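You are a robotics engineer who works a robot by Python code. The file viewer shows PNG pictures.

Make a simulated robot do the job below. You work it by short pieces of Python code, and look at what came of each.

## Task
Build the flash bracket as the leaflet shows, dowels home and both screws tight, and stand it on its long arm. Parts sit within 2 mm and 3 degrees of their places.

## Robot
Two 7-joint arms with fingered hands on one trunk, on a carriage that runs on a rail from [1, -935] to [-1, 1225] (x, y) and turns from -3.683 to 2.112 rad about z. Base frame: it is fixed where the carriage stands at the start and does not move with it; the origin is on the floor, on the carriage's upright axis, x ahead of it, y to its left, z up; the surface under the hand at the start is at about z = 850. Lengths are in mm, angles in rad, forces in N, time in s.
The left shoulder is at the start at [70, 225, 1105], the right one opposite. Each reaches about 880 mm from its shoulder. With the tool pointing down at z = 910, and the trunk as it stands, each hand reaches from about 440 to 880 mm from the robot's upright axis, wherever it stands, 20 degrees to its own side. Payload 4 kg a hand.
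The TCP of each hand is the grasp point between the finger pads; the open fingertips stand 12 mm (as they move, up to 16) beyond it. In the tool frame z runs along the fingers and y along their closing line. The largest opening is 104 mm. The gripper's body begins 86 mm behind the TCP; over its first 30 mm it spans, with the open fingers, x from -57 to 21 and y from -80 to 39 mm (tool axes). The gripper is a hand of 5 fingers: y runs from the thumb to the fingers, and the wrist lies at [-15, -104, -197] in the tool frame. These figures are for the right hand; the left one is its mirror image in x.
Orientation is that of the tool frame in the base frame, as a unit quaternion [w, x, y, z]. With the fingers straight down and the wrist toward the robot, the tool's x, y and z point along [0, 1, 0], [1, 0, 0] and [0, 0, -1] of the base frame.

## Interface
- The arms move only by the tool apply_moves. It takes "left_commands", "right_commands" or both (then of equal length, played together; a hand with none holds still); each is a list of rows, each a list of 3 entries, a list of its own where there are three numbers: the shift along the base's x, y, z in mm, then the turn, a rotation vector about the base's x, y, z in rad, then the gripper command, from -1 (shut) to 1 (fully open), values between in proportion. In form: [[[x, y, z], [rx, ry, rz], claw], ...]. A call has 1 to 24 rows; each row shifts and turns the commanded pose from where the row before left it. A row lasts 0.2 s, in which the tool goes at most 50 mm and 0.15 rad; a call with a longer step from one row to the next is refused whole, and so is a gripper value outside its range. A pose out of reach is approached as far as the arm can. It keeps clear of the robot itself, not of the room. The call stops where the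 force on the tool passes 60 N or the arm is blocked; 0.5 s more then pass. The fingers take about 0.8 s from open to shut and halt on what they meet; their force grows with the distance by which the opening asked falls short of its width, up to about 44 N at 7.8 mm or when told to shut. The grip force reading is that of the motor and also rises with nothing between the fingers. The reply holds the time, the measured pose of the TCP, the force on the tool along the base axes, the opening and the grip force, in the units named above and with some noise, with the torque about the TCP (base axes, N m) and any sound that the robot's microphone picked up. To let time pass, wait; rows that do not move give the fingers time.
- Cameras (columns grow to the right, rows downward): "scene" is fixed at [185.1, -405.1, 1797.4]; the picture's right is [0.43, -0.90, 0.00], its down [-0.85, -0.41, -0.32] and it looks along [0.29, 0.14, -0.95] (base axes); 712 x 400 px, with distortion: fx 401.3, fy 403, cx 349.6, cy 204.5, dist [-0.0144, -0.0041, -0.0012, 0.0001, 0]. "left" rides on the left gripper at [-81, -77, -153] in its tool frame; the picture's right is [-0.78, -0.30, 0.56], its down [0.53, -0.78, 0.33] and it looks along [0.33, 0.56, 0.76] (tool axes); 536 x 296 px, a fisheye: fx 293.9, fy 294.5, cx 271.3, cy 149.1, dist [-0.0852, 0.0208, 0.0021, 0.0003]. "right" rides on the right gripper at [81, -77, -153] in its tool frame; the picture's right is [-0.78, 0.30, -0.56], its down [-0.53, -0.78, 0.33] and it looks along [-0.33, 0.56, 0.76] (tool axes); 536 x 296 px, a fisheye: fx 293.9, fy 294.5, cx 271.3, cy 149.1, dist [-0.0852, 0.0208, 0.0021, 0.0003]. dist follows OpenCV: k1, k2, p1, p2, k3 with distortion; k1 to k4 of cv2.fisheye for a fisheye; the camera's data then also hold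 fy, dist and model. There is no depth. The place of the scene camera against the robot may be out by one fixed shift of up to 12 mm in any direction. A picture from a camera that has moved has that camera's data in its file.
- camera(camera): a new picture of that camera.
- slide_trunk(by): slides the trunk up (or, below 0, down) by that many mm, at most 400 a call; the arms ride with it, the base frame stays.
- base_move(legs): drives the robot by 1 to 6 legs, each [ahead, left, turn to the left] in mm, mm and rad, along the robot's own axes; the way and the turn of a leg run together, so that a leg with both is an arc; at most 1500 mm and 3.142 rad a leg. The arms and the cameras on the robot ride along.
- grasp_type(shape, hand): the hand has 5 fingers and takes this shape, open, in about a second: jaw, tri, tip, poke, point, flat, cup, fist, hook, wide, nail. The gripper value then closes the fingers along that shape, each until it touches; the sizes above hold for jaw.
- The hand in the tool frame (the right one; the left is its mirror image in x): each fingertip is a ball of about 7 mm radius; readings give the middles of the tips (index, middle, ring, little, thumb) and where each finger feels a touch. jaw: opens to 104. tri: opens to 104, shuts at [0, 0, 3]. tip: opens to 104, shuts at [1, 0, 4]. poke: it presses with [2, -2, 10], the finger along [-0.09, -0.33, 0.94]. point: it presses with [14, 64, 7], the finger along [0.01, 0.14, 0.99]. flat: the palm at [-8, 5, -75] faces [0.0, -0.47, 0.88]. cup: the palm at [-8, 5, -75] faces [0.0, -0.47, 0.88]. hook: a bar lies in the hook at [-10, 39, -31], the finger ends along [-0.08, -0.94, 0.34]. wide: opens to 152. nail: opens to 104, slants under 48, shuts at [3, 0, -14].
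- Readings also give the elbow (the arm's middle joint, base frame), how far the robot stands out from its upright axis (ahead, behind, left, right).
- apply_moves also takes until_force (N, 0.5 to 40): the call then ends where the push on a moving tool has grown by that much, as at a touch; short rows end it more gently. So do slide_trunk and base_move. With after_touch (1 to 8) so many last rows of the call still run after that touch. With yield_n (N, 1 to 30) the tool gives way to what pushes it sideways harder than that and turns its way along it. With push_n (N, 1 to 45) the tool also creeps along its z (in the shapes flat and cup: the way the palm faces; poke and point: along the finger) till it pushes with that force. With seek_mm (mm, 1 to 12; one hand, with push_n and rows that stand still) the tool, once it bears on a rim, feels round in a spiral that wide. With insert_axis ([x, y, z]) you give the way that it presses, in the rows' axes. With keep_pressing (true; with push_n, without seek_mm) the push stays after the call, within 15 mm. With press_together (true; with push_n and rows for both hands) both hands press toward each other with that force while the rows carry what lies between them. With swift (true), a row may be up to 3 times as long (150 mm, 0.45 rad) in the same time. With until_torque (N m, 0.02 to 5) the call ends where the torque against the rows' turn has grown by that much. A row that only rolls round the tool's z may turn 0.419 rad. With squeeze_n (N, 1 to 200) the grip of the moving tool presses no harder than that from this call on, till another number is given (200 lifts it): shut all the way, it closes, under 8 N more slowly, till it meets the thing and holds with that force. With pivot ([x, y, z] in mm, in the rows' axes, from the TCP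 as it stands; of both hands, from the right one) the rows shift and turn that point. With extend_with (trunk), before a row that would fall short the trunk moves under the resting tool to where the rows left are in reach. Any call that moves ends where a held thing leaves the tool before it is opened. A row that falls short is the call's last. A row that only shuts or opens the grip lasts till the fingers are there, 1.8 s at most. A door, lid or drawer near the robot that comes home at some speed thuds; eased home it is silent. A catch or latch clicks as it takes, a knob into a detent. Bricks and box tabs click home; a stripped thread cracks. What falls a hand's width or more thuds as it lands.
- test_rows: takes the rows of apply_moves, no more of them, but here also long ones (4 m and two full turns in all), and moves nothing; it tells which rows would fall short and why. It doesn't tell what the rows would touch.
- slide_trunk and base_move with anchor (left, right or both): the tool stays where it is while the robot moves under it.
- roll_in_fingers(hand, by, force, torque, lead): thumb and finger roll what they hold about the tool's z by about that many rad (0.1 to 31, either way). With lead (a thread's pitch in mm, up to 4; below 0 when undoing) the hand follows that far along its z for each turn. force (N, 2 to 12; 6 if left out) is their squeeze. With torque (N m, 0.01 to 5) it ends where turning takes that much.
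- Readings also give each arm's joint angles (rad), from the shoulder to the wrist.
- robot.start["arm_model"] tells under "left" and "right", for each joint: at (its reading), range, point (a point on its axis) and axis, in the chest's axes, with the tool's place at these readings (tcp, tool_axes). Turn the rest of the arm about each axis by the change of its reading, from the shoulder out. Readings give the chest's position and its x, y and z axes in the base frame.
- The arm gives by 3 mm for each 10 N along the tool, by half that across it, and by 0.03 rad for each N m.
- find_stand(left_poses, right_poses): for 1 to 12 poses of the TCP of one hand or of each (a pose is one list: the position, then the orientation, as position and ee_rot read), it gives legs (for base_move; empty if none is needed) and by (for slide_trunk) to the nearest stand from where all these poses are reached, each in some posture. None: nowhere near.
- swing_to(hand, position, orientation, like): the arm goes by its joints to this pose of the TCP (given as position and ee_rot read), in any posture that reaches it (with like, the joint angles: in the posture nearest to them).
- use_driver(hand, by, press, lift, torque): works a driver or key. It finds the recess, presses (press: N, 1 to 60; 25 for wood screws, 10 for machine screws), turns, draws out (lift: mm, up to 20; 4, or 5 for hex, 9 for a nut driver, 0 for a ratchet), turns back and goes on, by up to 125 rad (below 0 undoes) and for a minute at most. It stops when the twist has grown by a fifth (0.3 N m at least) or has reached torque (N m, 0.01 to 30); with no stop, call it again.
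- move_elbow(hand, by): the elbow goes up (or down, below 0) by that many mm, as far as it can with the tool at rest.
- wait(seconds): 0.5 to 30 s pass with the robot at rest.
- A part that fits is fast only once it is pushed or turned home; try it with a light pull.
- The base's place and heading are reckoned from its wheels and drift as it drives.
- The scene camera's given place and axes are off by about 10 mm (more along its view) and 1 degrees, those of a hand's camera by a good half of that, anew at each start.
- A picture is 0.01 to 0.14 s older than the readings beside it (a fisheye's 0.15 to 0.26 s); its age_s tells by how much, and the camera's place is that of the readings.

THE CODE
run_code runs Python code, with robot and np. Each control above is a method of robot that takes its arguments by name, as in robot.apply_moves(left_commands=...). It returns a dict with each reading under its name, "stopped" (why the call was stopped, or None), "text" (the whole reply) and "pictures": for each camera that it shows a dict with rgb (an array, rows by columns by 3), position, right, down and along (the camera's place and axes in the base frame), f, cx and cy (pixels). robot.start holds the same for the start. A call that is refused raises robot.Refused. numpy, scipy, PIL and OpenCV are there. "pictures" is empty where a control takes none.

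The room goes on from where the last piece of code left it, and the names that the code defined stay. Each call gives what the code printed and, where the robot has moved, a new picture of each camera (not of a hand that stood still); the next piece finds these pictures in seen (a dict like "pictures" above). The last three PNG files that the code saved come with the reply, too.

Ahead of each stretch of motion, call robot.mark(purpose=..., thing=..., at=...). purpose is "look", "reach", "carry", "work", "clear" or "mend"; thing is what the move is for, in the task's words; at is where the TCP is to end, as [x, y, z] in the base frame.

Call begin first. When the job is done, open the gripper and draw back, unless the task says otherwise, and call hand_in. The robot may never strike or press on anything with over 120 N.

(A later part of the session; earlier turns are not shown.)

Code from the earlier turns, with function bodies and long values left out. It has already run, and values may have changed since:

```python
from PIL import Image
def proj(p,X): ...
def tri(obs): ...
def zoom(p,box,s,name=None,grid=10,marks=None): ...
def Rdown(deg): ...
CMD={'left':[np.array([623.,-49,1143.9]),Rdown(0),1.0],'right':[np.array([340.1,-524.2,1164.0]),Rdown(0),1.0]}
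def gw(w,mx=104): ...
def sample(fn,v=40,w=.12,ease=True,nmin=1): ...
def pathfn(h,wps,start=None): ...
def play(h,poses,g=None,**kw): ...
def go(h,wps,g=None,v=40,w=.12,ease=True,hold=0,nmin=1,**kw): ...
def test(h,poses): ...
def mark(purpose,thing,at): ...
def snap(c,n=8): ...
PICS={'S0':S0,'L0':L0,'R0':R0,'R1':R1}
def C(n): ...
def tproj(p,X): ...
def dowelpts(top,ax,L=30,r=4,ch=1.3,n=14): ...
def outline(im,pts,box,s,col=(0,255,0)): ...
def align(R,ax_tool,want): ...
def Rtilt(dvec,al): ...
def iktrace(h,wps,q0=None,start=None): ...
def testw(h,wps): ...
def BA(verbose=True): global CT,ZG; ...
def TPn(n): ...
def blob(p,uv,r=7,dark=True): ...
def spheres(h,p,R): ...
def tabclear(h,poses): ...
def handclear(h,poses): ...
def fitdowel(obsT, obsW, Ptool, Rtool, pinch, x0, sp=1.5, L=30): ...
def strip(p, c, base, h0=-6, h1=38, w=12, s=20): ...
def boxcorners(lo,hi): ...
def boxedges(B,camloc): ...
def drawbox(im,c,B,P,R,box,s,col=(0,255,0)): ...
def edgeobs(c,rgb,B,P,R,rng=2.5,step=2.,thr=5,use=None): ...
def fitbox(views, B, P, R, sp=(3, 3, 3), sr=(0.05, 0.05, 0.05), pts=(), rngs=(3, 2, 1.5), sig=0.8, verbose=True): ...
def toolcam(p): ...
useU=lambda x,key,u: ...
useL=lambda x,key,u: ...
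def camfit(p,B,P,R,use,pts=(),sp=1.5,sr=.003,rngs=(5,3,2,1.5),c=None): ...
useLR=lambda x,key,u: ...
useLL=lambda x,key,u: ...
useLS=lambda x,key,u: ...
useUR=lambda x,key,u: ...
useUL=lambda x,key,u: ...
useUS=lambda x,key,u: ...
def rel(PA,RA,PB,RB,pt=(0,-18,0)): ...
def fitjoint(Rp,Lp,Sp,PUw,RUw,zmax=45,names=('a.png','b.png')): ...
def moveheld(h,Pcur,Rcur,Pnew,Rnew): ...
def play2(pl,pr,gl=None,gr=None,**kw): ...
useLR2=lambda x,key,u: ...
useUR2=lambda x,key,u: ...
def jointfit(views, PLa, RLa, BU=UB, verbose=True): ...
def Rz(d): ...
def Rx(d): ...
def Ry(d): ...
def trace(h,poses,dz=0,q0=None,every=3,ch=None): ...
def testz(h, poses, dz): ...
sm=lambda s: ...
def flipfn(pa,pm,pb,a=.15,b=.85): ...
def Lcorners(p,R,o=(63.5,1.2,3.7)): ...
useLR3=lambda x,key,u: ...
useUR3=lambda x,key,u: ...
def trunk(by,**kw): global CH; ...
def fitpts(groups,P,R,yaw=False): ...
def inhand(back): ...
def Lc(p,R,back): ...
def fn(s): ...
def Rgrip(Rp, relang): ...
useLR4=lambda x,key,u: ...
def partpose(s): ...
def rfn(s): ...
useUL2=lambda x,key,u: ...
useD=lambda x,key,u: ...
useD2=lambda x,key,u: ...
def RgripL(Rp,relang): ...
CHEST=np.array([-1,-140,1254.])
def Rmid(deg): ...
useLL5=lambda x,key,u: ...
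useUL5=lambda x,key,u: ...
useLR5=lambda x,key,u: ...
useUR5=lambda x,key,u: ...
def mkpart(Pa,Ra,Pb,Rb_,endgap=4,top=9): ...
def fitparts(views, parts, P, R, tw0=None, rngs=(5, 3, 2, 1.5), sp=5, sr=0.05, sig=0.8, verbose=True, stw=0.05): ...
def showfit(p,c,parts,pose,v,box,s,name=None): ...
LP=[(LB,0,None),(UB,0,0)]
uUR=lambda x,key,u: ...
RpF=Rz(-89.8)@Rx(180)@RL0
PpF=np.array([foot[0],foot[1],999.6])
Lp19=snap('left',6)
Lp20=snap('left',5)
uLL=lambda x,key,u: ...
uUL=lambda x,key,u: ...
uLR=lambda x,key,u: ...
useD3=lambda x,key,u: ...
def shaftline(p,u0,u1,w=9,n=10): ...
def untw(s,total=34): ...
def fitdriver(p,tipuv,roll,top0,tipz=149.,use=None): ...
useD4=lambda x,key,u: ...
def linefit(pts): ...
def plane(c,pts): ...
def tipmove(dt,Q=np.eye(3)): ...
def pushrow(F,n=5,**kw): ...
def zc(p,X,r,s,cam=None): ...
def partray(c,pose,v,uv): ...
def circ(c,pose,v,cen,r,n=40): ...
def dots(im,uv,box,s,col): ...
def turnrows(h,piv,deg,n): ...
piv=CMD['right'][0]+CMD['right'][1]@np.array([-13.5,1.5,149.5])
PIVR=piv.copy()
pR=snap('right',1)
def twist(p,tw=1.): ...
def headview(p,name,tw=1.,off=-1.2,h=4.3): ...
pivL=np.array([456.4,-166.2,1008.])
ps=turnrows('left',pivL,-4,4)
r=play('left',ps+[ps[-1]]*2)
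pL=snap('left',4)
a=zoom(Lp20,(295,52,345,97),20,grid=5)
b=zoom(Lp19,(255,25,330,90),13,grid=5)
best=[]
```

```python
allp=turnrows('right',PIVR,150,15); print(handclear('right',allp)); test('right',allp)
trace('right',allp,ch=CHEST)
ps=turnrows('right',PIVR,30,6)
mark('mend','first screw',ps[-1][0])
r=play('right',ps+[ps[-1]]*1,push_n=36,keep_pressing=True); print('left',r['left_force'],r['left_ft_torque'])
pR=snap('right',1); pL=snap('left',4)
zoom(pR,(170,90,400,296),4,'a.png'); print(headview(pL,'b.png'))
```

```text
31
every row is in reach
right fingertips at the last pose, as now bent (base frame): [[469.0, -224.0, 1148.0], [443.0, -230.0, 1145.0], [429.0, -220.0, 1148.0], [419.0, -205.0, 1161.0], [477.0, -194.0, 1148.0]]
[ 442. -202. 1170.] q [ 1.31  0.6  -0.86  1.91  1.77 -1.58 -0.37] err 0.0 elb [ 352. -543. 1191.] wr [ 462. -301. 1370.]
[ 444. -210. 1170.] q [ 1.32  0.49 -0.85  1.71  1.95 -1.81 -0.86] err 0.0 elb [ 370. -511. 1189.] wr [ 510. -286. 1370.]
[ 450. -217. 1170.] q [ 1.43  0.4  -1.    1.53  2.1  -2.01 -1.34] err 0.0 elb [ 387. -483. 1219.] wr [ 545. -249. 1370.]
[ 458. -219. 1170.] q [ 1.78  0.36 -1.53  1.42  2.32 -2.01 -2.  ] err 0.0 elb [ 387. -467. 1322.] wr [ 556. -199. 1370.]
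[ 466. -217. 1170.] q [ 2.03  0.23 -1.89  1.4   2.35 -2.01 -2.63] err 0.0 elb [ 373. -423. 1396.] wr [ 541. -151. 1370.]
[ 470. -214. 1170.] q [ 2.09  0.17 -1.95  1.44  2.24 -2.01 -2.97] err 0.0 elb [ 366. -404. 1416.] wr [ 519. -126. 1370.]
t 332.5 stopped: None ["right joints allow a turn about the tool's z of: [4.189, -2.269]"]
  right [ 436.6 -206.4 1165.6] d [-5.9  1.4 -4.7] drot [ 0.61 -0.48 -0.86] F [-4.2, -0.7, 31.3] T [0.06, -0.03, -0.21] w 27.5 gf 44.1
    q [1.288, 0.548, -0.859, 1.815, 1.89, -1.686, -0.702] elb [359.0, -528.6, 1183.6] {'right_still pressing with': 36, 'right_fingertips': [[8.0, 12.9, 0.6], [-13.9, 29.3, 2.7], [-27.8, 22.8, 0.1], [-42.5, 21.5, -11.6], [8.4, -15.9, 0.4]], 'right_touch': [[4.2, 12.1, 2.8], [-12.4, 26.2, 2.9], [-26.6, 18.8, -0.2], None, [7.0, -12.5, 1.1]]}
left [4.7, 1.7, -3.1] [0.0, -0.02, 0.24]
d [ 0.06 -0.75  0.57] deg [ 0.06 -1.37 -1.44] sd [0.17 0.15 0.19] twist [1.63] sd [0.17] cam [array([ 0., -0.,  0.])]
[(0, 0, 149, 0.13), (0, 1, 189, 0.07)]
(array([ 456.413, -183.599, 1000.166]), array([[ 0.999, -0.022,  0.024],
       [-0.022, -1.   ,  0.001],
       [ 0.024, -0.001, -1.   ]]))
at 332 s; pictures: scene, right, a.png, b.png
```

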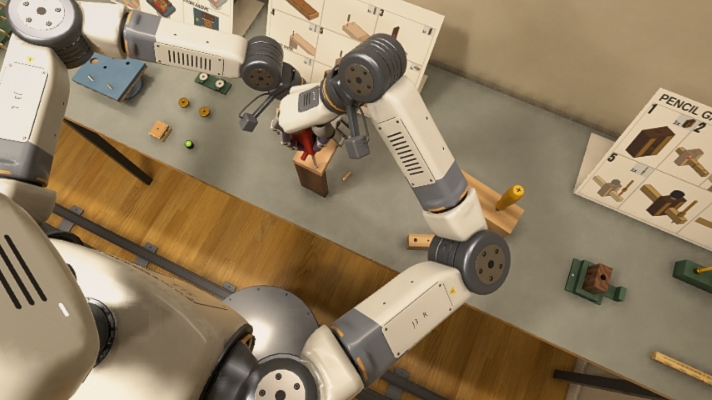

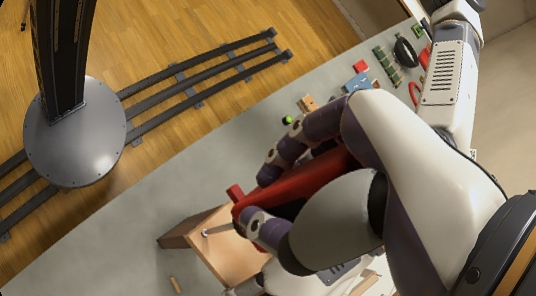

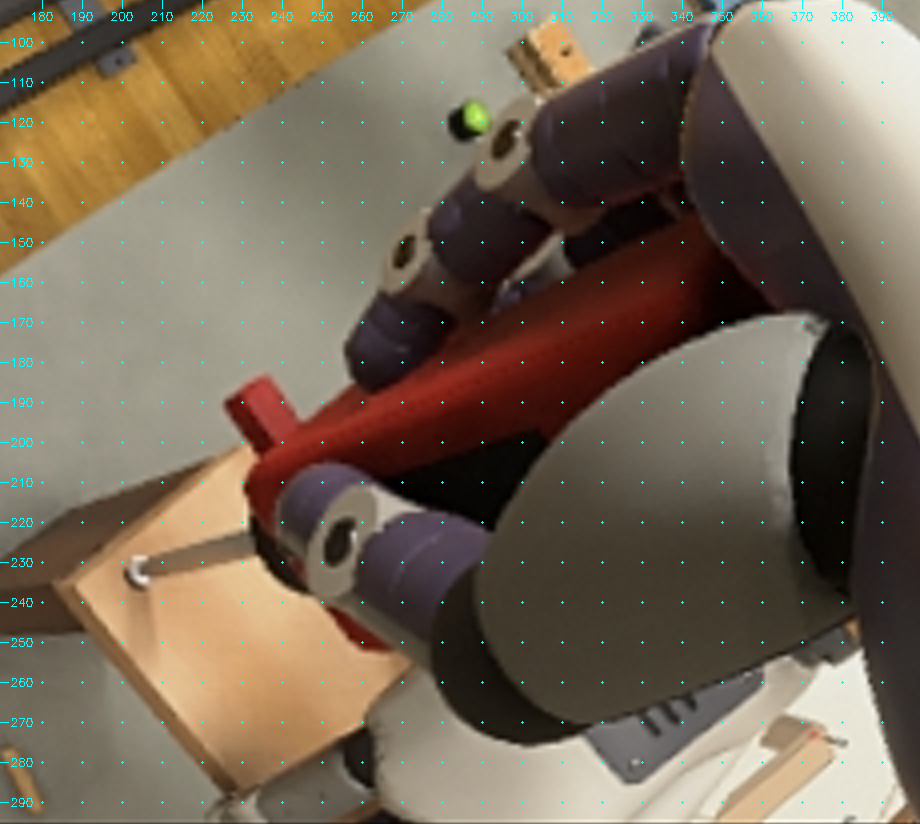

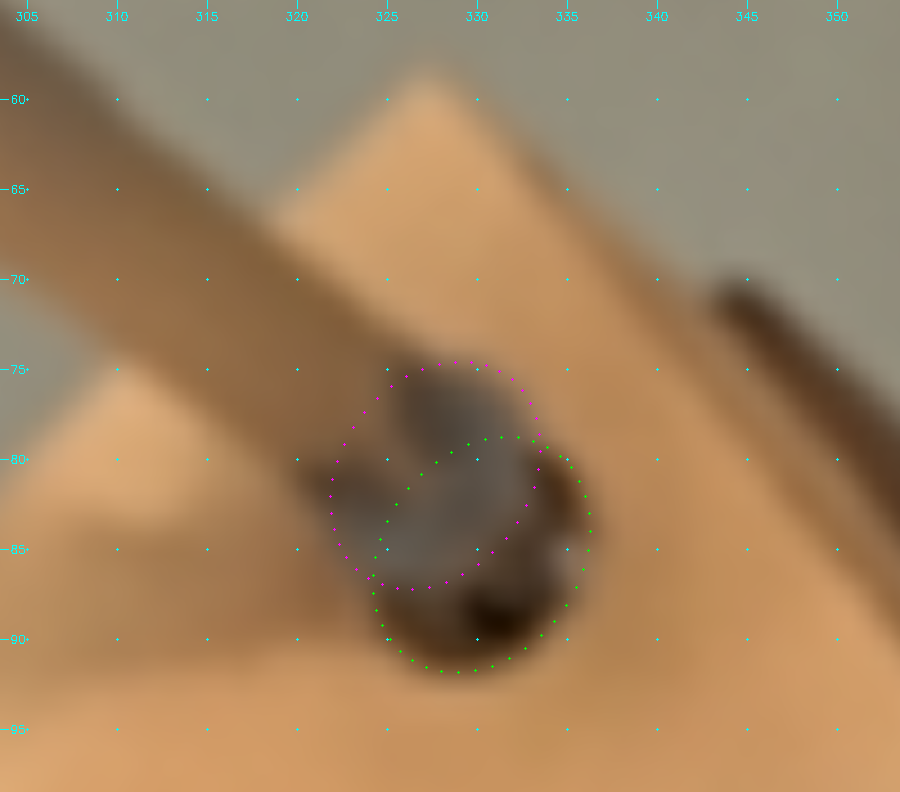

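```python
ps=turnrows('right',PIVR,-32,5)
mark('mend','driver',ps[-1][0])
r=play('right',ps,push_n=20,keep_pressing=True)
ps=turnrows('left',pivL,2.2,2); r=play('left',ps)
p0,R0=CMD['right'][:2]
ps=[(p0+[0,0,z],R0) for z in (4,9,15,22,29,34)]
r=play('right',ps+[ps[-1]]); print('left',r['left_force'],r['left_ft_torque'])
pR=snap('right',6); pL=snap('left',6)
zoom(pR,(170,90,400,296),5,'a.png'); print(headview(pL,'b.png'))
```

```text
t 334.0 stopped: None ["right joints allow a turn about the tool's z of: [3.665, -2.793]"]
  right [ 437.8 -198.7 1168.1] d [-4.4  0.  -2.2] drot [ 0.11 -0.14  0.81] F [-1.9, -0.9, 17.6] T [-0.12, 0.04, 0.54] w 27.0 gf 43.8
    q [1.295, 0.63, -0.874, 2.002, 1.658, -1.518, -0.152] elb [347.7, -555.3, 1190.2] {'right_still pressing with': 20, 'right_fingertips': [[7.2, 9.2, 1.1], [-12.4, 30.2, 3.9], [-26.4, 29.0, 0.0], [-45.4, 22.7, -11.7], [-1.9, -19.2, 1.0]], 'right_touch': [[3.5, 8.6, 3.4], [-11.0, 25.3, 3.8], [-27.6, 24.8, 0.8], [-41.2, 19.5, -11.7], [-1.7, -15.9, 1.5]]}
t 334.7 stopped: None ["left joints allow a turn about the tool's z of: [1.92, -0.175]"]
  left [ 537.6 -184.4 1013.7] d [ 1.5 -3.5  2. ] drot [-0.6  -0.17 -0.74] F [1.5, -5.4, -3.8] T [-0.25, -0.02, -0.2] w 52.3 gf 44.1
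    q [1.73, 0.4, -1.927, 1.635, 1.899, -0.618, -0.611] elb [389.0, 198.9, 1300.8] {'left_fingertips': [[-5.9, 43.0, 3.8], [10.0, 43.3, 3.6], [26.6, 45.2, 1.0], [42.8, 38.2, -12.6], [2.8, -33.7, 2.0]], 'left_touch': [[-6.6, 38.8, 3.7], [10.0, 39.7, 3.5], [26.5, 40.2, 0.1], None, [3.3, -30.9, 2.4]]}
t 336.7 stopped: None ["right joints allow a turn about the tool's z of: [3.665, -2.793]"]
  right [ 438.9 -200.  1190.3] d [ -3.3  -1.3 -14. ] drot [ 0.14  0.08 -0.34] F [-0.2, 0.6, -3.2] T [-0.02, 0.08, 0.02] w 27.2 gf 43.9
    q [1.351, 0.613, -0.855, 1.977, 1.691, -1.557, -0.112] elb [350.2, -548.3, 1206.0] {'right_fingertips': [[6.6, 9.5, 0.4], [-12.8, 31.0, 3.9], [-27.2, 28.1, -0.8], [-45.2, 21.2, -11.9], [-0.2, -18.2, 0.8]], 'right_touch': [[3.3, 8.9, 2.5], [-11.9, 26.1, 3.8], [-26.5, 23.7, -0.2], [-42.1, 18.6, -13.0], [-1.0, -13.7, 0.6]]}
left [0.3, 0.6, -3.6] [0.0, -0.02, -0.03]
d [ 0.2  -3.33 -0.98] deg [ 0.02 -0.82 -0.42] sd [0.17 0.15 0.19] twist [1.63] sd [0.17] cam [array([ 0., -0., -0.])]
[(0, 0, 149, 0.11), (0, 1, 190, 0.07)]
(array([ 456.556, -186.184,  998.619]), array([[ 1.   , -0.004,  0.014],
       [-0.004, -1.   ,  0.   ],
       [ 0.014, -0.   , -1.   ]]))
at 337 s; pictures: scene, right, a.png, b.png
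```

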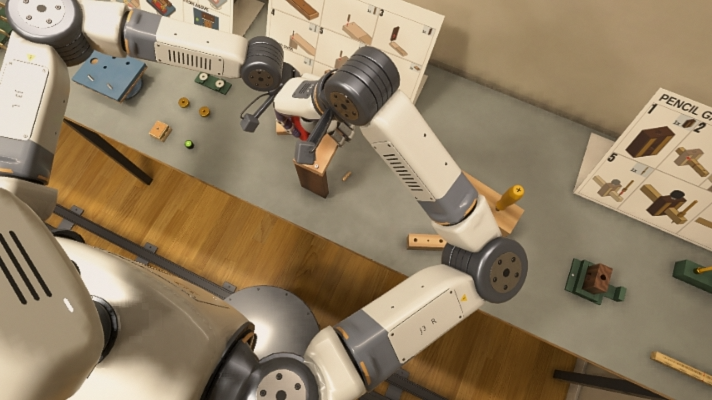

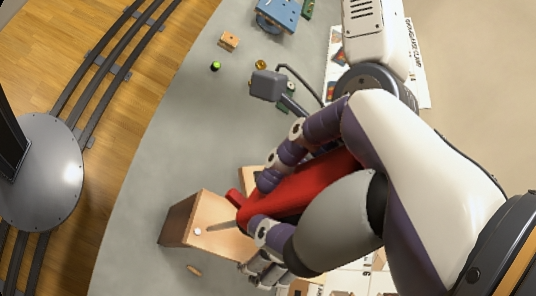

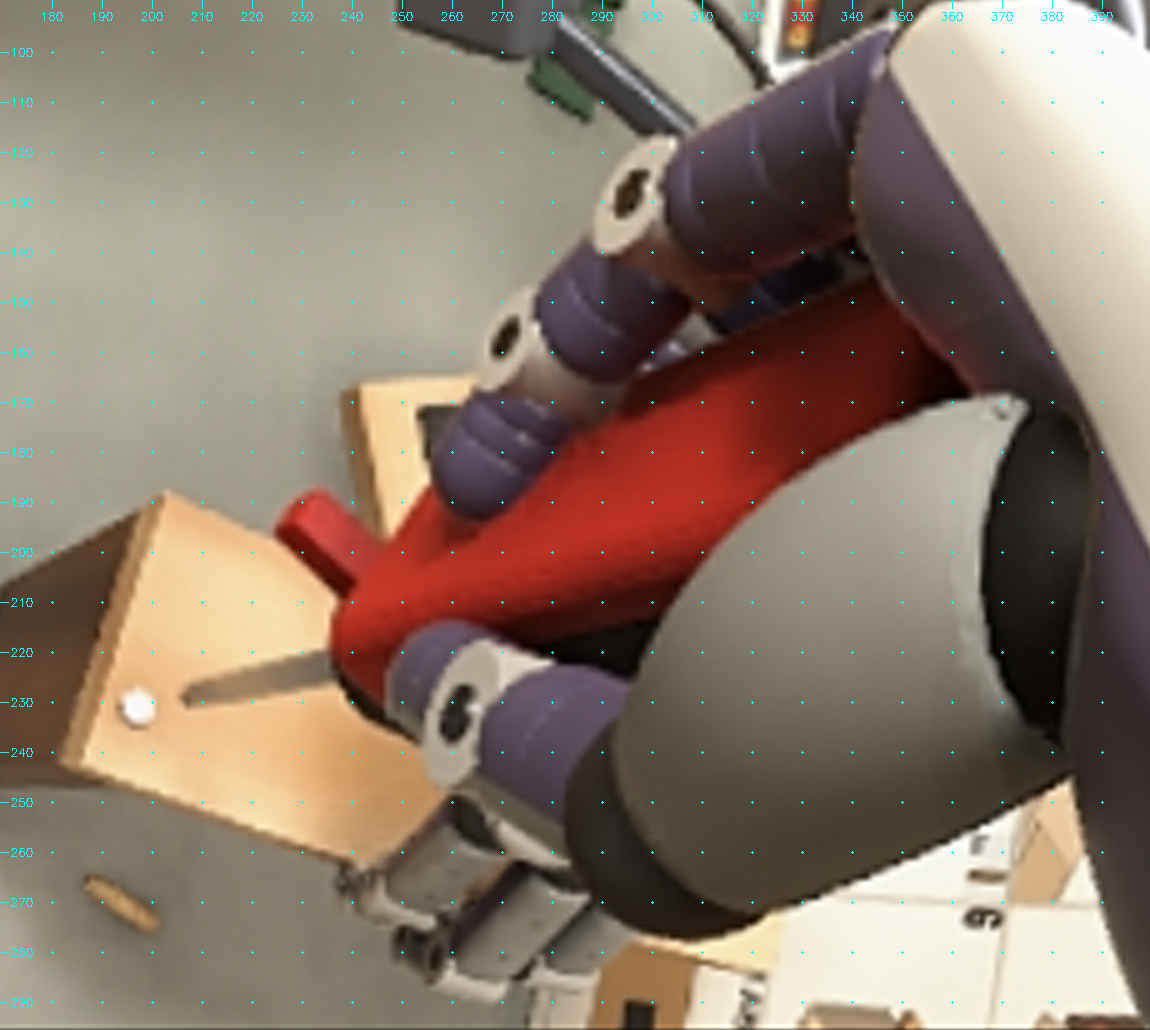

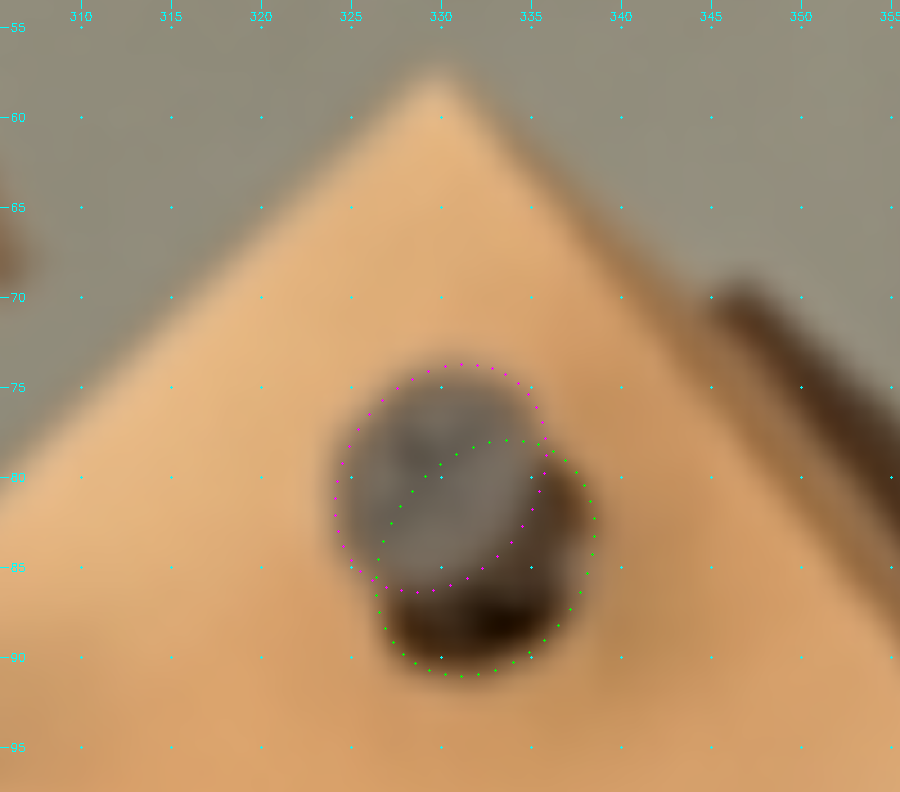

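```python
CMD['right'][0]=np.array([442.2,-198.7,1188.3])
zoom(pL,(200,0,345,100),7,'b.png',grid=10)
slR=shaftline(pR,(210,228.6),(233,222.8),w=6,n=8); print([(u.round(1),round(float(w),1)) for u,w in slR])
Pd,Rd=fitdriver(pR,(205.7,229.4),8,(-16,4,-70),tipz=148.)
TIP=Pd+Rd@[0,0,-218]; AX=-Rd[:,2]; print(TIP,AX)
```

```text
[(array([209.9, 228.1]), 5.1), (array([213.3, 227.8]), 5.3), (array([216.6, 227. ]), 6.9), (array([219.8, 226. ]), 7.0), (array([223.1, 225.3]), 6.6), (array([226.6, 225. ]), 7.1), (array([229.8, 224. ]), 7.1), (array([233.1, 223.1]), 7.2)]
fit d [-2.4  -2.44  0.01] deg [-0.59  0.62  3.56] sd [0.82 1.11 0.98 0.29 0.23 0.66] [(47, 0.6)]
top [-18.4   1.6 -70. ] tip [-14.4   2.8 148. ] at grip [-17.1   2.    2. ] rot [-0.2  1.1 11.6]
[-14.393   2.817 147.974] [0.018 0.006 1.   ]
at 337 s; pictures: b.png, a.png
```

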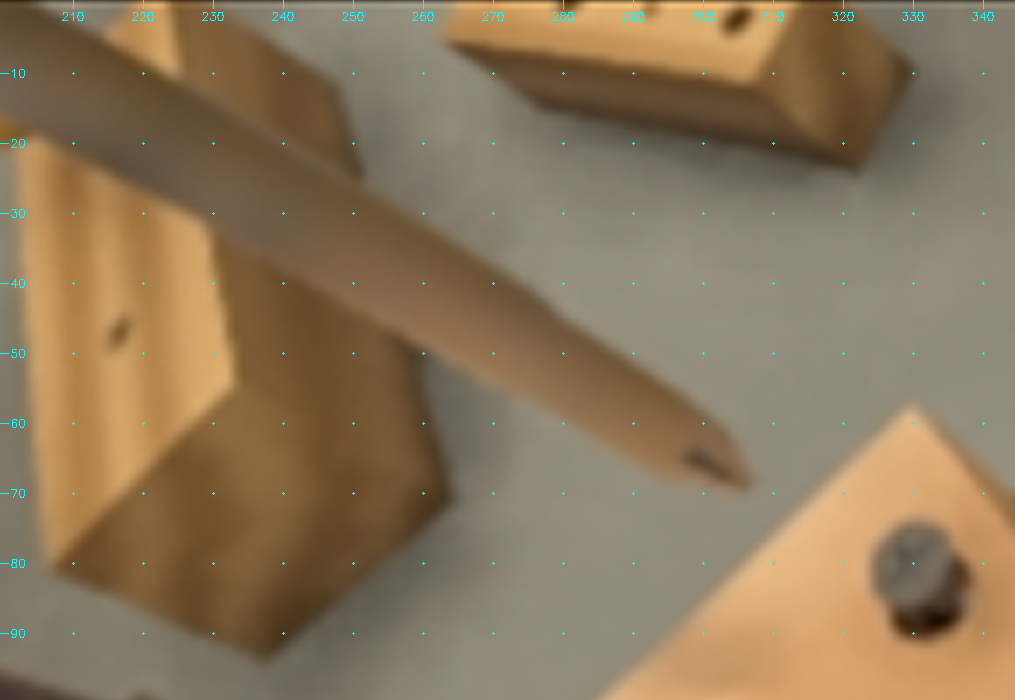

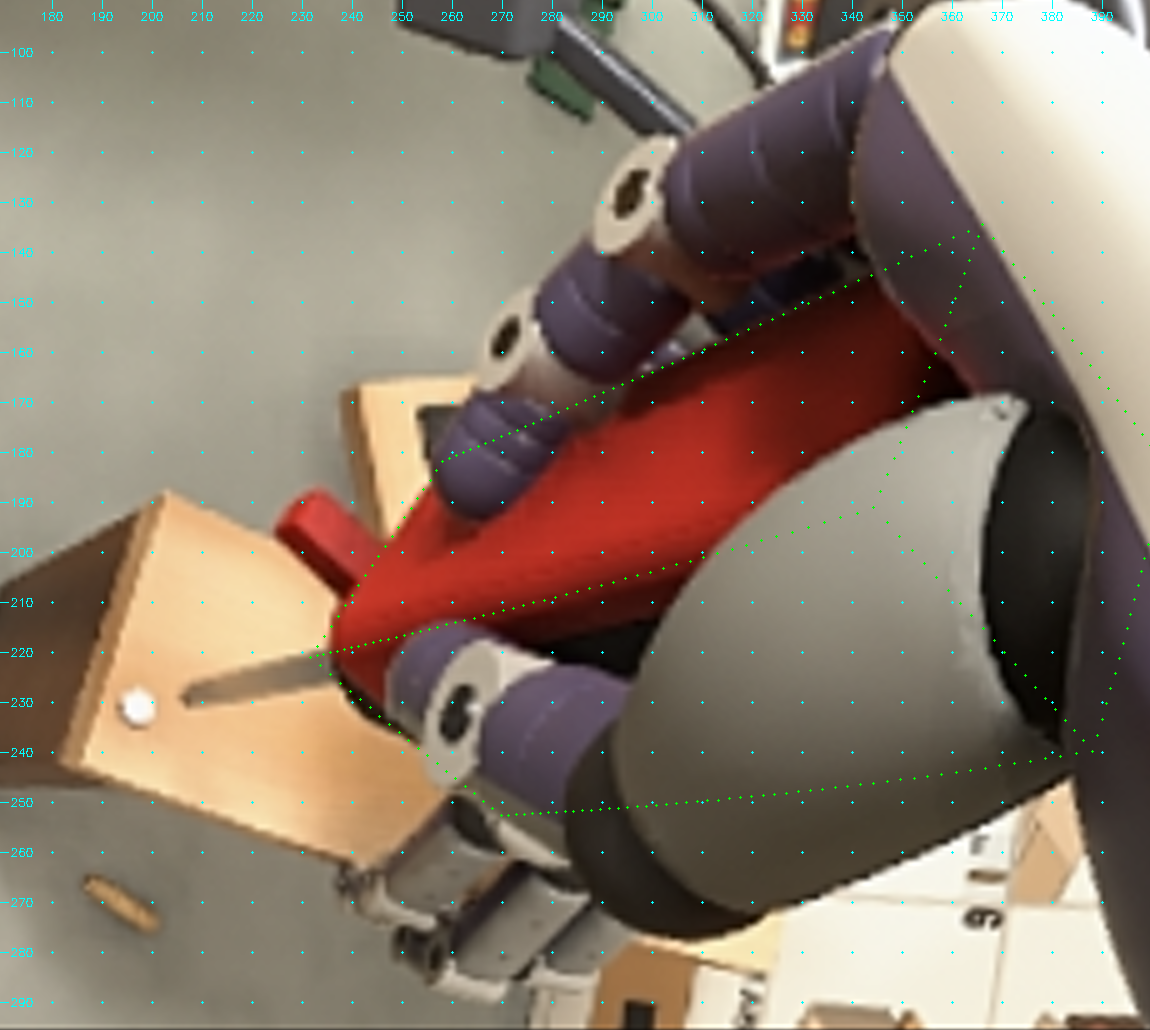

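```python
def Robl(az,phi=45): return Rdown(az)@Ry(-phi)
print(Robl(77)@np.array([.707,0,.707]))
HBc=np.array([592.9,-522.5,919.])
cO=np.array([-6,1.5,3.]); sO=50
def pblock(az,phi=45,dz=0): R=Robl(az,phi); return np.array([HBc[0],HBc[1],1072.5-sO+dz])-R@cO,R
def pscrew(az,phi=45,dz=0): R=Robl(az,phi); return np.array([458.5,-204,1020+218-sO+dz])-R@cO,R
Rb=align(Rdown(86),AX,[0,0,-1]); pb=HBc+[0,0,8]-Rb@TIP
q=trace('right',sample(pathfn('right',[(pb,Rb)]),60,.3),ch=CHEST,every=4)
q=trace('right',[(pb-[0,0,70],Rb)]+[pblock(77,f) for f in (10,20,30,40,45)]+[pblock(77,45,80)],ch=CHEST,every=1,q0=q)
q=trace('right',sample(pathfn('right',[pscrew(90)],start=pblock(77,45,80)),60,.3),ch=CHEST,every=4,q0=q)
q=trace('right',[pscrew(a) for a in range(80,231,15)],ch=CHEST,every=1,q0=q)
print([handclear('right',[pscrew(a)]) for a in range(50,231,15)])
print([j['range'] for j in robot.start['arm_model']['right']['joints']] if 'joints' in robot.start['arm_model']['right'] else robot.start['arm_model']['right'])
```

```text
[ 0. -0. -1.]
[ 452. -222. 1180.] q [ 1.32  0.66 -0.84  1.95  1.71 -1.56 -0.21] err 0.0 elb [ 341. -562. 1198.] wr [ 451. -323. 1380.]
[ 534. -421. 1110.] q [ 1.13  0.94 -0.74  1.56  1.81 -1.63 -0.91] err 0.0 elb [ 265. -633. 1177.] wr [ 536. -524. 1309.]
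[ 576. -523. 1075.] q [ 1.16  0.92 -0.76  1.16  1.78 -1.73 -1.29] err 0.0 elb [ 273. -628. 1181.] wr [ 580. -627. 1273.]
[ 576. -523. 1005.] q [ 1.03  0.92 -0.77  1.15  1.76 -1.62 -1.38] err 0.0 elb [ 263. -627. 1155.] wr [ 580. -627. 1203.]
[ 586. -523. 1024.] q [ 0.95  1.02 -0.71  1.35  1.74 -1.4  -1.24] err 0.0 elb [ 231. -649. 1157.] wr [ 544. -620. 1221.]
[ 586. -522. 1023.] q [ 0.84  1.11 -0.67  1.51  1.72 -1.21 -1.28] err 0.0 elb [ 199. -665. 1158.] wr [ 511. -612. 1214.]
[ 586. -522. 1022.] q [ 0.71  1.2  -0.63  1.65  1.7  -0.99 -1.33] err 0.0 elb [ 169. -678. 1163.] wr [ 479. -605. 1200.]
[ 586. -522. 1021.] q [ 0.59  1.28 -0.61  1.75  1.68 -0.75 -1.39] err 0.0 elb [ 143. -688. 1173.] wr [ 450. -598. 1182.]
[ 586. -523. 1020.] q [ 0.53  1.32 -0.61  1.8   1.66 -0.62 -1.42] err 0.0 elb [ 131. -691. 1179.] wr [ 437. -595. 1170.]
[ 586. -523. 1100.] q [ 0.68  1.34 -0.55  1.83  1.67 -0.8  -1.32] err 0.0 elb [ 137. -694. 1196.] wr [ 437. -595. 1250.]
[ 577. -500. 1106.] q [ 0.69  1.34 -0.55  1.9   1.63 -0.81 -1.24] err 0.0 elb [ 137. -694. 1198.] wr [ 429. -575. 1256.]
[ 494. -305. 1159.] q [ 0.96  1.05 -0.65  2.33  1.24 -1.14 -0.62] err 0.0 elb [ 226. -653. 1163.] wr [ 358. -400. 1309.]
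[ 452. -206. 1186.] q [ 1.17  0.73 -0.78  2.41  1.1  -1.38 -0.36] err 0.0 elb [ 317. -580. 1163.] wr [ 323. -310. 1336.]
[ 452. -204. 1186.] q [ 1.22  0.64 -0.85  2.44  0.95 -1.55 -0.15] err 0.0 elb [ 337. -557. 1169.] wr [ 307. -285. 1336.]
[ 452. -206. 1186.] q [ 1.13  0.74 -0.74  2.39  1.19 -1.34 -0.48] err 0.0 elb [ 309. -586. 1156.] wr [ 333. -321. 1336.]
[ 453. -208. 1186.] q [ 1.05  0.78 -0.64  2.29  1.47 -1.26 -0.87] err 0.0 elb [ 294. -595. 1143.] wr [ 368. -350. 1336.]
[ 454. -209. 1186.] q [ 1.01  0.74 -0.58  2.15  1.72 -1.32 -1.23] err 0.0 elb [ 296. -587. 1131.] wr [ 409. -368. 1336.]
[ 456. -210. 1186.] q [ 1.01  0.68 -0.55  1.99  1.91 -1.47 -1.52] err 0.0 elb [ 309. -570. 1125.] wr [ 453. -376. 1336.]
[ 457. -210. 1186.] q [ 1.06  0.59 -0.57  1.82  2.04 -1.66 -1.74] err 0.0 elb [ 328. -546. 1127.] wr [ 497. -371. 1336.]
[ 459. -211. 1186.] q [ 1.11  0.5  -0.6   1.65  2.13 -1.86 -1.93] err 0.0 elb [ 349. -517. 1135.] wr [ 539. -356. 1336.]
[ 461. -210. 1186.] q [ 1.22  0.45 -0.74  1.48  2.24 -2.01 -2.14] err 0.0 elb [ 368. -500. 1162.] wr [ 576. -330. 1336.]
[ 462. -209. 1186.] q [ 1.55  0.49 -1.27  1.32  2.5  -2.01 -2.56] err 0.0 elb [ 379. -507. 1252.] wr [ 604. -295. 1336.]
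[ 463. -208. 1186.] q [ 1.87  0.39 -1.83  1.25  2.73 -2.01 -3.  ] err 13.1 elb [ 378. -476. 1343.] wr [ 611. -256. 1336.]
[ 464. -207. 1186.] q [ 1.84  0.38 -1.73  1.38  2.63 -2.01 -3.  ] err 62.3 elb [ 382. -472. 1336.] wr [ 577. -218. 1337.]
[44, 50, 60, 66, 67, 67, 66, 66, 65, 63, 62, 61, 59]
{'at': [0.06737, 1.44705, 0.99501, 1.81619, 1.56748, -1.99578, 0.15499], 'range': [[-1.15192, 2.96706], [-0.40143, 2.56563], [-2.56563, 2.56563], [0.03491, 2.51327], [-2.86234, 2.86234], [-2.00713, 2.00713], [-3.00197, 3.00197]], 'point': [[70.0, -155.0, 0.0], [70.0, -225.0, 0.0], [70.8, -326.2, -12.6], [82.5, -564.5, -24.6], [133.3, -569.8, 66.5], [235.7, -539.3, 256.0], [268.8, -539.2, 212.1]], 'axis': [[0.0, -1.0, 0.0], [-0.9977, 0.0, -0.0673], [0.0083, -0.9923, -0.1232], [-0.8733, -0.0673, 0.4826], [0.4706, 0.1406, 0.8711], [0.1235, -0.988, 0.0927], [0.602, 0.0003, -0.7985]], 'slides': [False, False, False, False, False, False, False], 'tcp': [340.1, -524.2, 58.8], 'tool_axes': [[-0.0002, 1.0, 0.0002], [1.0, 0.0002, 0.0002], [0.0002, 0.0002, -1.0]]}
at 337 s; pictures: none, as the robot has not moved
```

```python
wps=[((465,-285,1186),Rb),((555,-480,1105),Rb),(pb,Rb)]
poses=sample(pathfn('right',wps),35,.1)
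mark('mend','driver',pb)
r=play('right',poses+[poses[-1]])
pR=snap('right',6); pL=snap('left',6)
zoom(pR,(185,212,245,245),16,'a.png',grid=5); zoom(pL,(170,10,260,70),11,'b.png',grid=5)
```

```text
t 339.6 stopped: None ["right joints allow a turn about the tool's z of: [4.189, -1.571]"]
  right [ 575.  -525.1 1076.4] d [-0.7 -1.8  1.7] drot [ 0.04  0.35 -0.24] F [0.8, -0.2, -2.4] T [0.01, 0.04, -0.03] w 26.2 gf 44.2
    q [1.138, 0.925, -0.724, 1.175, 1.766, -1.745, -1.272] elb [273.2, -627.8, 1179.3] {'right_fingertips': [[5.6, 5.1, -1.5], [-12.3, 31.5, 5.1], [-28.3, 29.9, 0.3], [-44.8, 24.2, -12.2], [-4.1, -18.1, 1.0]], 'right_touch': [[0.8, 4.2, 2.2], [-10.7, 27.3, 4.1], [-26.7, 24.8, 0.6], [-42.0, 22.0, -13.3], [-4.2, -14.2, 0.8]]}
at 340 s; pictures: scene, right, a.png, b.png
```

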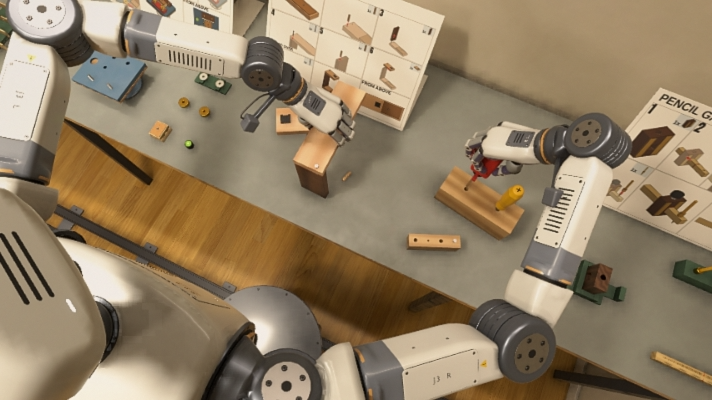

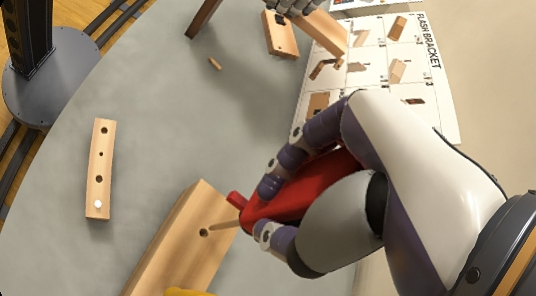

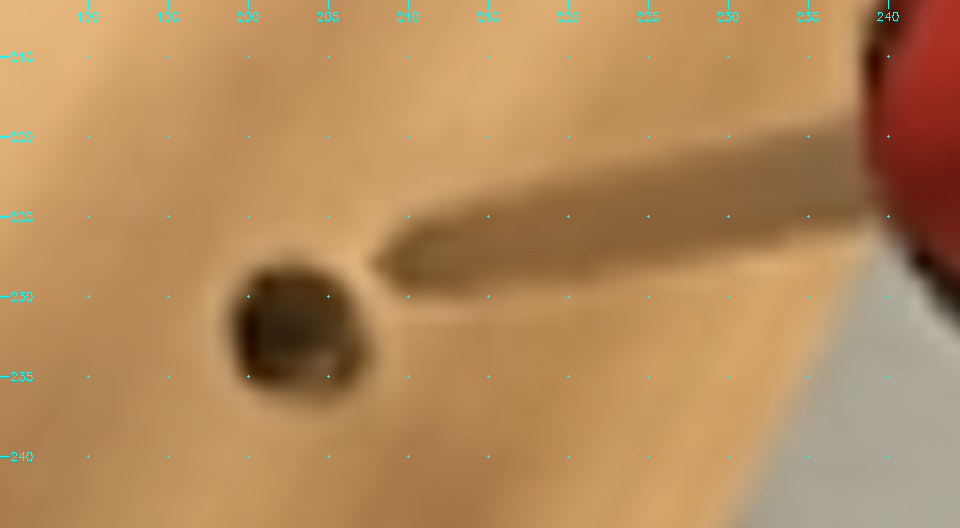

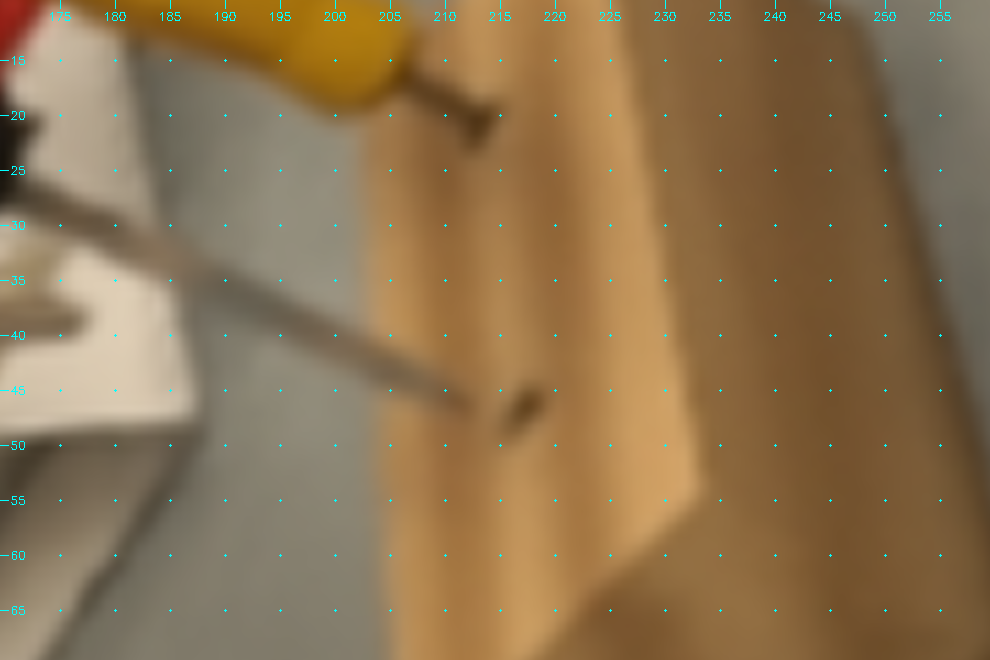

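```python
cR,cL=C(pR),C(pL)
Xh,e=tri([(cR,(203.1,232.0)),(cL,(217.0,46.7))]); Xt,e2=tri([(cR,(207.6,228.0)),(cL,(212.8,47.0))]); print(Xh,e,Xt,e2,Xt-Xh)
Pd,Rd=fitdriver(pR,(207.6,228.0),6,(-20,5,-70),tipz=148.)
TIP=Pd+Rd@[0,0,-218]; AX=-Rd[:,2]; print(TIP,AX)
d=(Xh-Xt); d[2]=0
Rb2=align(CMD['right'][1],AX,[0,0,-1]); p1,R1=tipmove(d+[0,0,-2],Rb2@CMD['right'][1].T); h=(Xt-Xh)[2]
print(p1,h)
poses=sample(pathfn('right',[(p1,R1)]),3,.02,ease=False,nmin=2)+[(p1+[0,0,-k*4.],R1) for k in range(1,6)]
mark('mend','driver',p1-[0,0,h+66])
r=play('right',poses,until_force=4)
```

```text
[ 592.306 -525.347  917.75 ] [array([0.6, 0.1]), array([ 0.3, -0.3])] [ 593.67  -520.588  926.219] [array([1.3, 0.3]), array([ 0.7, -0.6])] [1.363 4.759 8.469]
fit d [-1.39 -2.11 -0.02] deg [-0.53  0.38  1.32] sd [0.71 1.2  0.98 0.31 0.2  0.87] [(30, 0.2)]
top [-21.4   2.9 -70. ] tip [-15.7   5.4 147.9] at grip [-19.5   3.7   2. ] rot [-0.6  1.5  7.3]
[-15.681   5.355 147.929] [0.026 0.011 1.   ]
[ 573.238 -527.13  1072.572] 8.469345295675907
t 341.6 stopped: None ["right joints allow a turn about the tool's z of: [4.189, -1.571]"]
  right [ 572.1 -526.6 1055.3] d [-1.1  0.5  2.7] drot [ 0.13  0.1  -0.13] F [0.0, -0.4, -3.4] T [0.03, 0.03, -0.01] w 25.6 gf 43.8
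    q [1.086, 0.941, -0.719, 1.192, 1.761, -1.703, -1.304] elb [267.8, -631.8, 1169.5] {'right_fingertips': [[6.8, 4.5, -1.6], [-11.5, 31.0, 4.9], [-27.2, 30.2, 0.0], [-44.8, 24.2, -12.2], [-4.0, -17.8, 0.8]], 'right_touch': [[2.5, 3.7, 0.0], [-11.0, 28.6, 4.5], [-27.1, 25.1, -0.5], [-41.5, 21.9, -11.9], [-4.0, -13.9, 1.0]]}
at 342 s; pictures: scene, right, a.png
```

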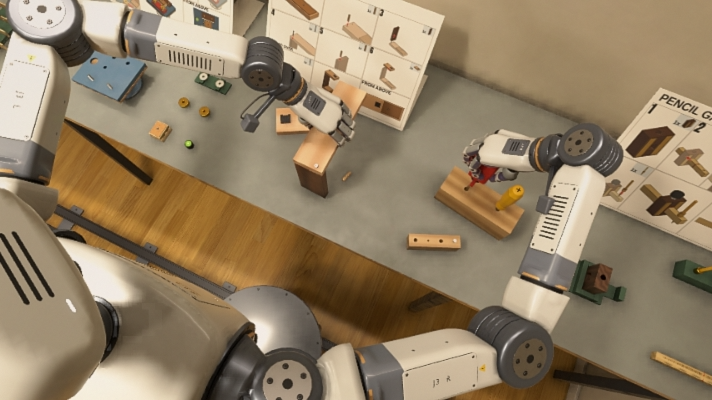

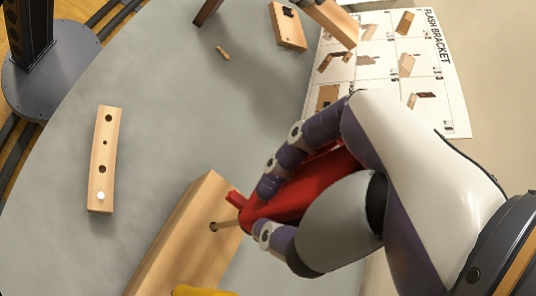

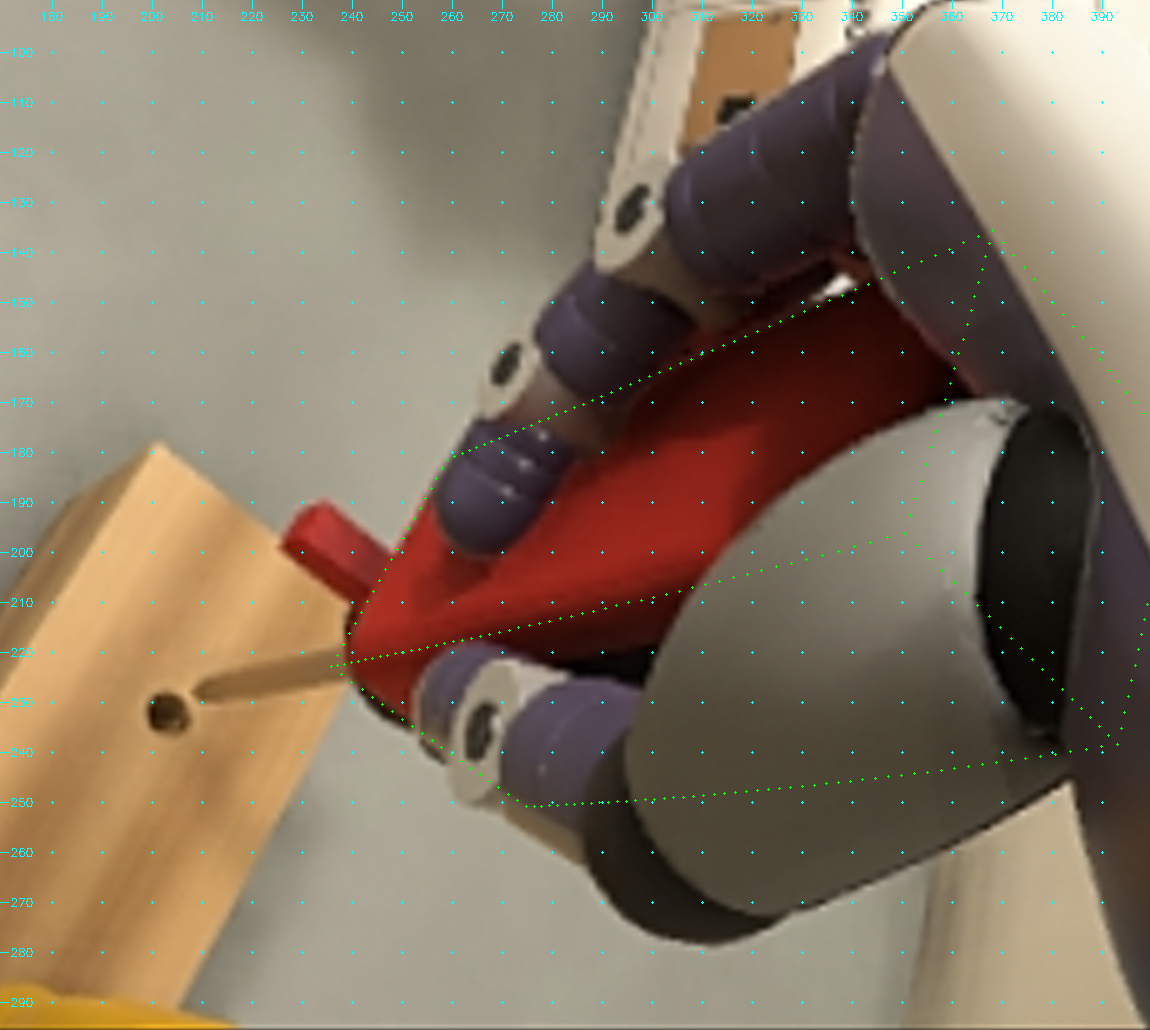

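```python
p0,R0=CMD['right'][:2]
pe=np.array([p0[0],p0[1],1003.0])
r=go('right',[(pe,R0)],v=14)
r=play('right',[(pe-[0,0,1.],R0)]*1,g=-1,squeeze_n=15)
r=play('right',[(pe-[0,0,1.],R0)]*5,g=[gw(20),gw(34),gw(46),gw(60),gw(72)])
pR=snap('right',6); zoom(pR,(170,90,400,296),5,'a.png')
```

```text
t 343.3 stopped: None ["right joints allow a turn about the tool's z of: [4.014, -1.745]"]
  right [ 570.8 -526.9 1005.2] d [-2.4  0.2  2.2] drot [ 0.13  0.1  -0.13] F [0.1, 0.4, -4.2] T [0.01, 0.09, 0.02] w 26.1 gf 44.1
    q [0.995, 0.935, -0.738, 1.176, 1.754, -1.616, -1.374] elb [254.3, -631.6, 1156.8] {'right_fingertips': [[6.2, 5.6, -1.0], [-12.0, 30.1, 4.9], [-27.8, 29.6, -0.1], [-44.8, 24.2, -12.2], [-4.0, -17.8, 0.8]], 'right_touch': [[2.5, 5.2, 2.0], [-10.8, 28.6, 5.0], [-26.5, 25.1, -0.5], [-42.5, 21.1, -12.5], [-4.1, -14.1, -0.2]]}
t 344.0 stopped: None ["right joints allow a turn about the tool's z of: [4.014, -1.745]"]
  right [ 571.1 -526.9 1005.4] d [-2.1  0.2  3.4] drot [ 0.13  0.1  -0.13] F [-0.2, 0.0, -2.9] T [0.05, 0.08, 0.04] w 28.9 gf 18.4
    q [0.997, 0.935, -0.738, 1.176, 1.754, -1.616, -1.372] elb [260.1, -630.6, 1152.5] {'right_fingertips': [[5.7, 9.7, -0.8], [-12.0, 31.7, 4.2], [-27.8, 29.6, -0.1], [-44.8, 24.2, -12.2], [-3.1, -19.3, 1.7]], 'right_touch': [[0.8, 7.8, 0.8], [-11.7, 27.3, 4.2], [-26.9, 25.3, -0.2], [-42.0, 21.5, -11.7], [-4.3, -14.4, 0.9]]}
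t 346.2 stopped: None ["right joints allow a turn about the tool's z of: [4.014, -1.745]"]
  right [ 570.5 -527.  1005.2] d [-2.7  0.1  3.2] drot [ 0.13  0.1  -0.24] F [-0.2, 0.2, 0.0] T [-0.01, 0.0, -0.01] w 69.3 gf 0.0
    q [0.995, 0.937, -0.738, 1.178, 1.754, -1.614, -1.374] elb [255.3, -633.4, 1152.6] {'right_mean force': [0.14, 0.33, -0.76], 'right_fingertips': [[5.3, 42.5, 4.2], [-11.3, 43.2, 3.5], [-26.8, 43.0, -0.3], [-42.9, 45.1, -13.1], [-0.1, -44.0, 3.5]], 'right_touch': [None, None, None, [-41.6, 19.3, -67.8], None]}
at 346 s; pictures: scene, right, a.png
```

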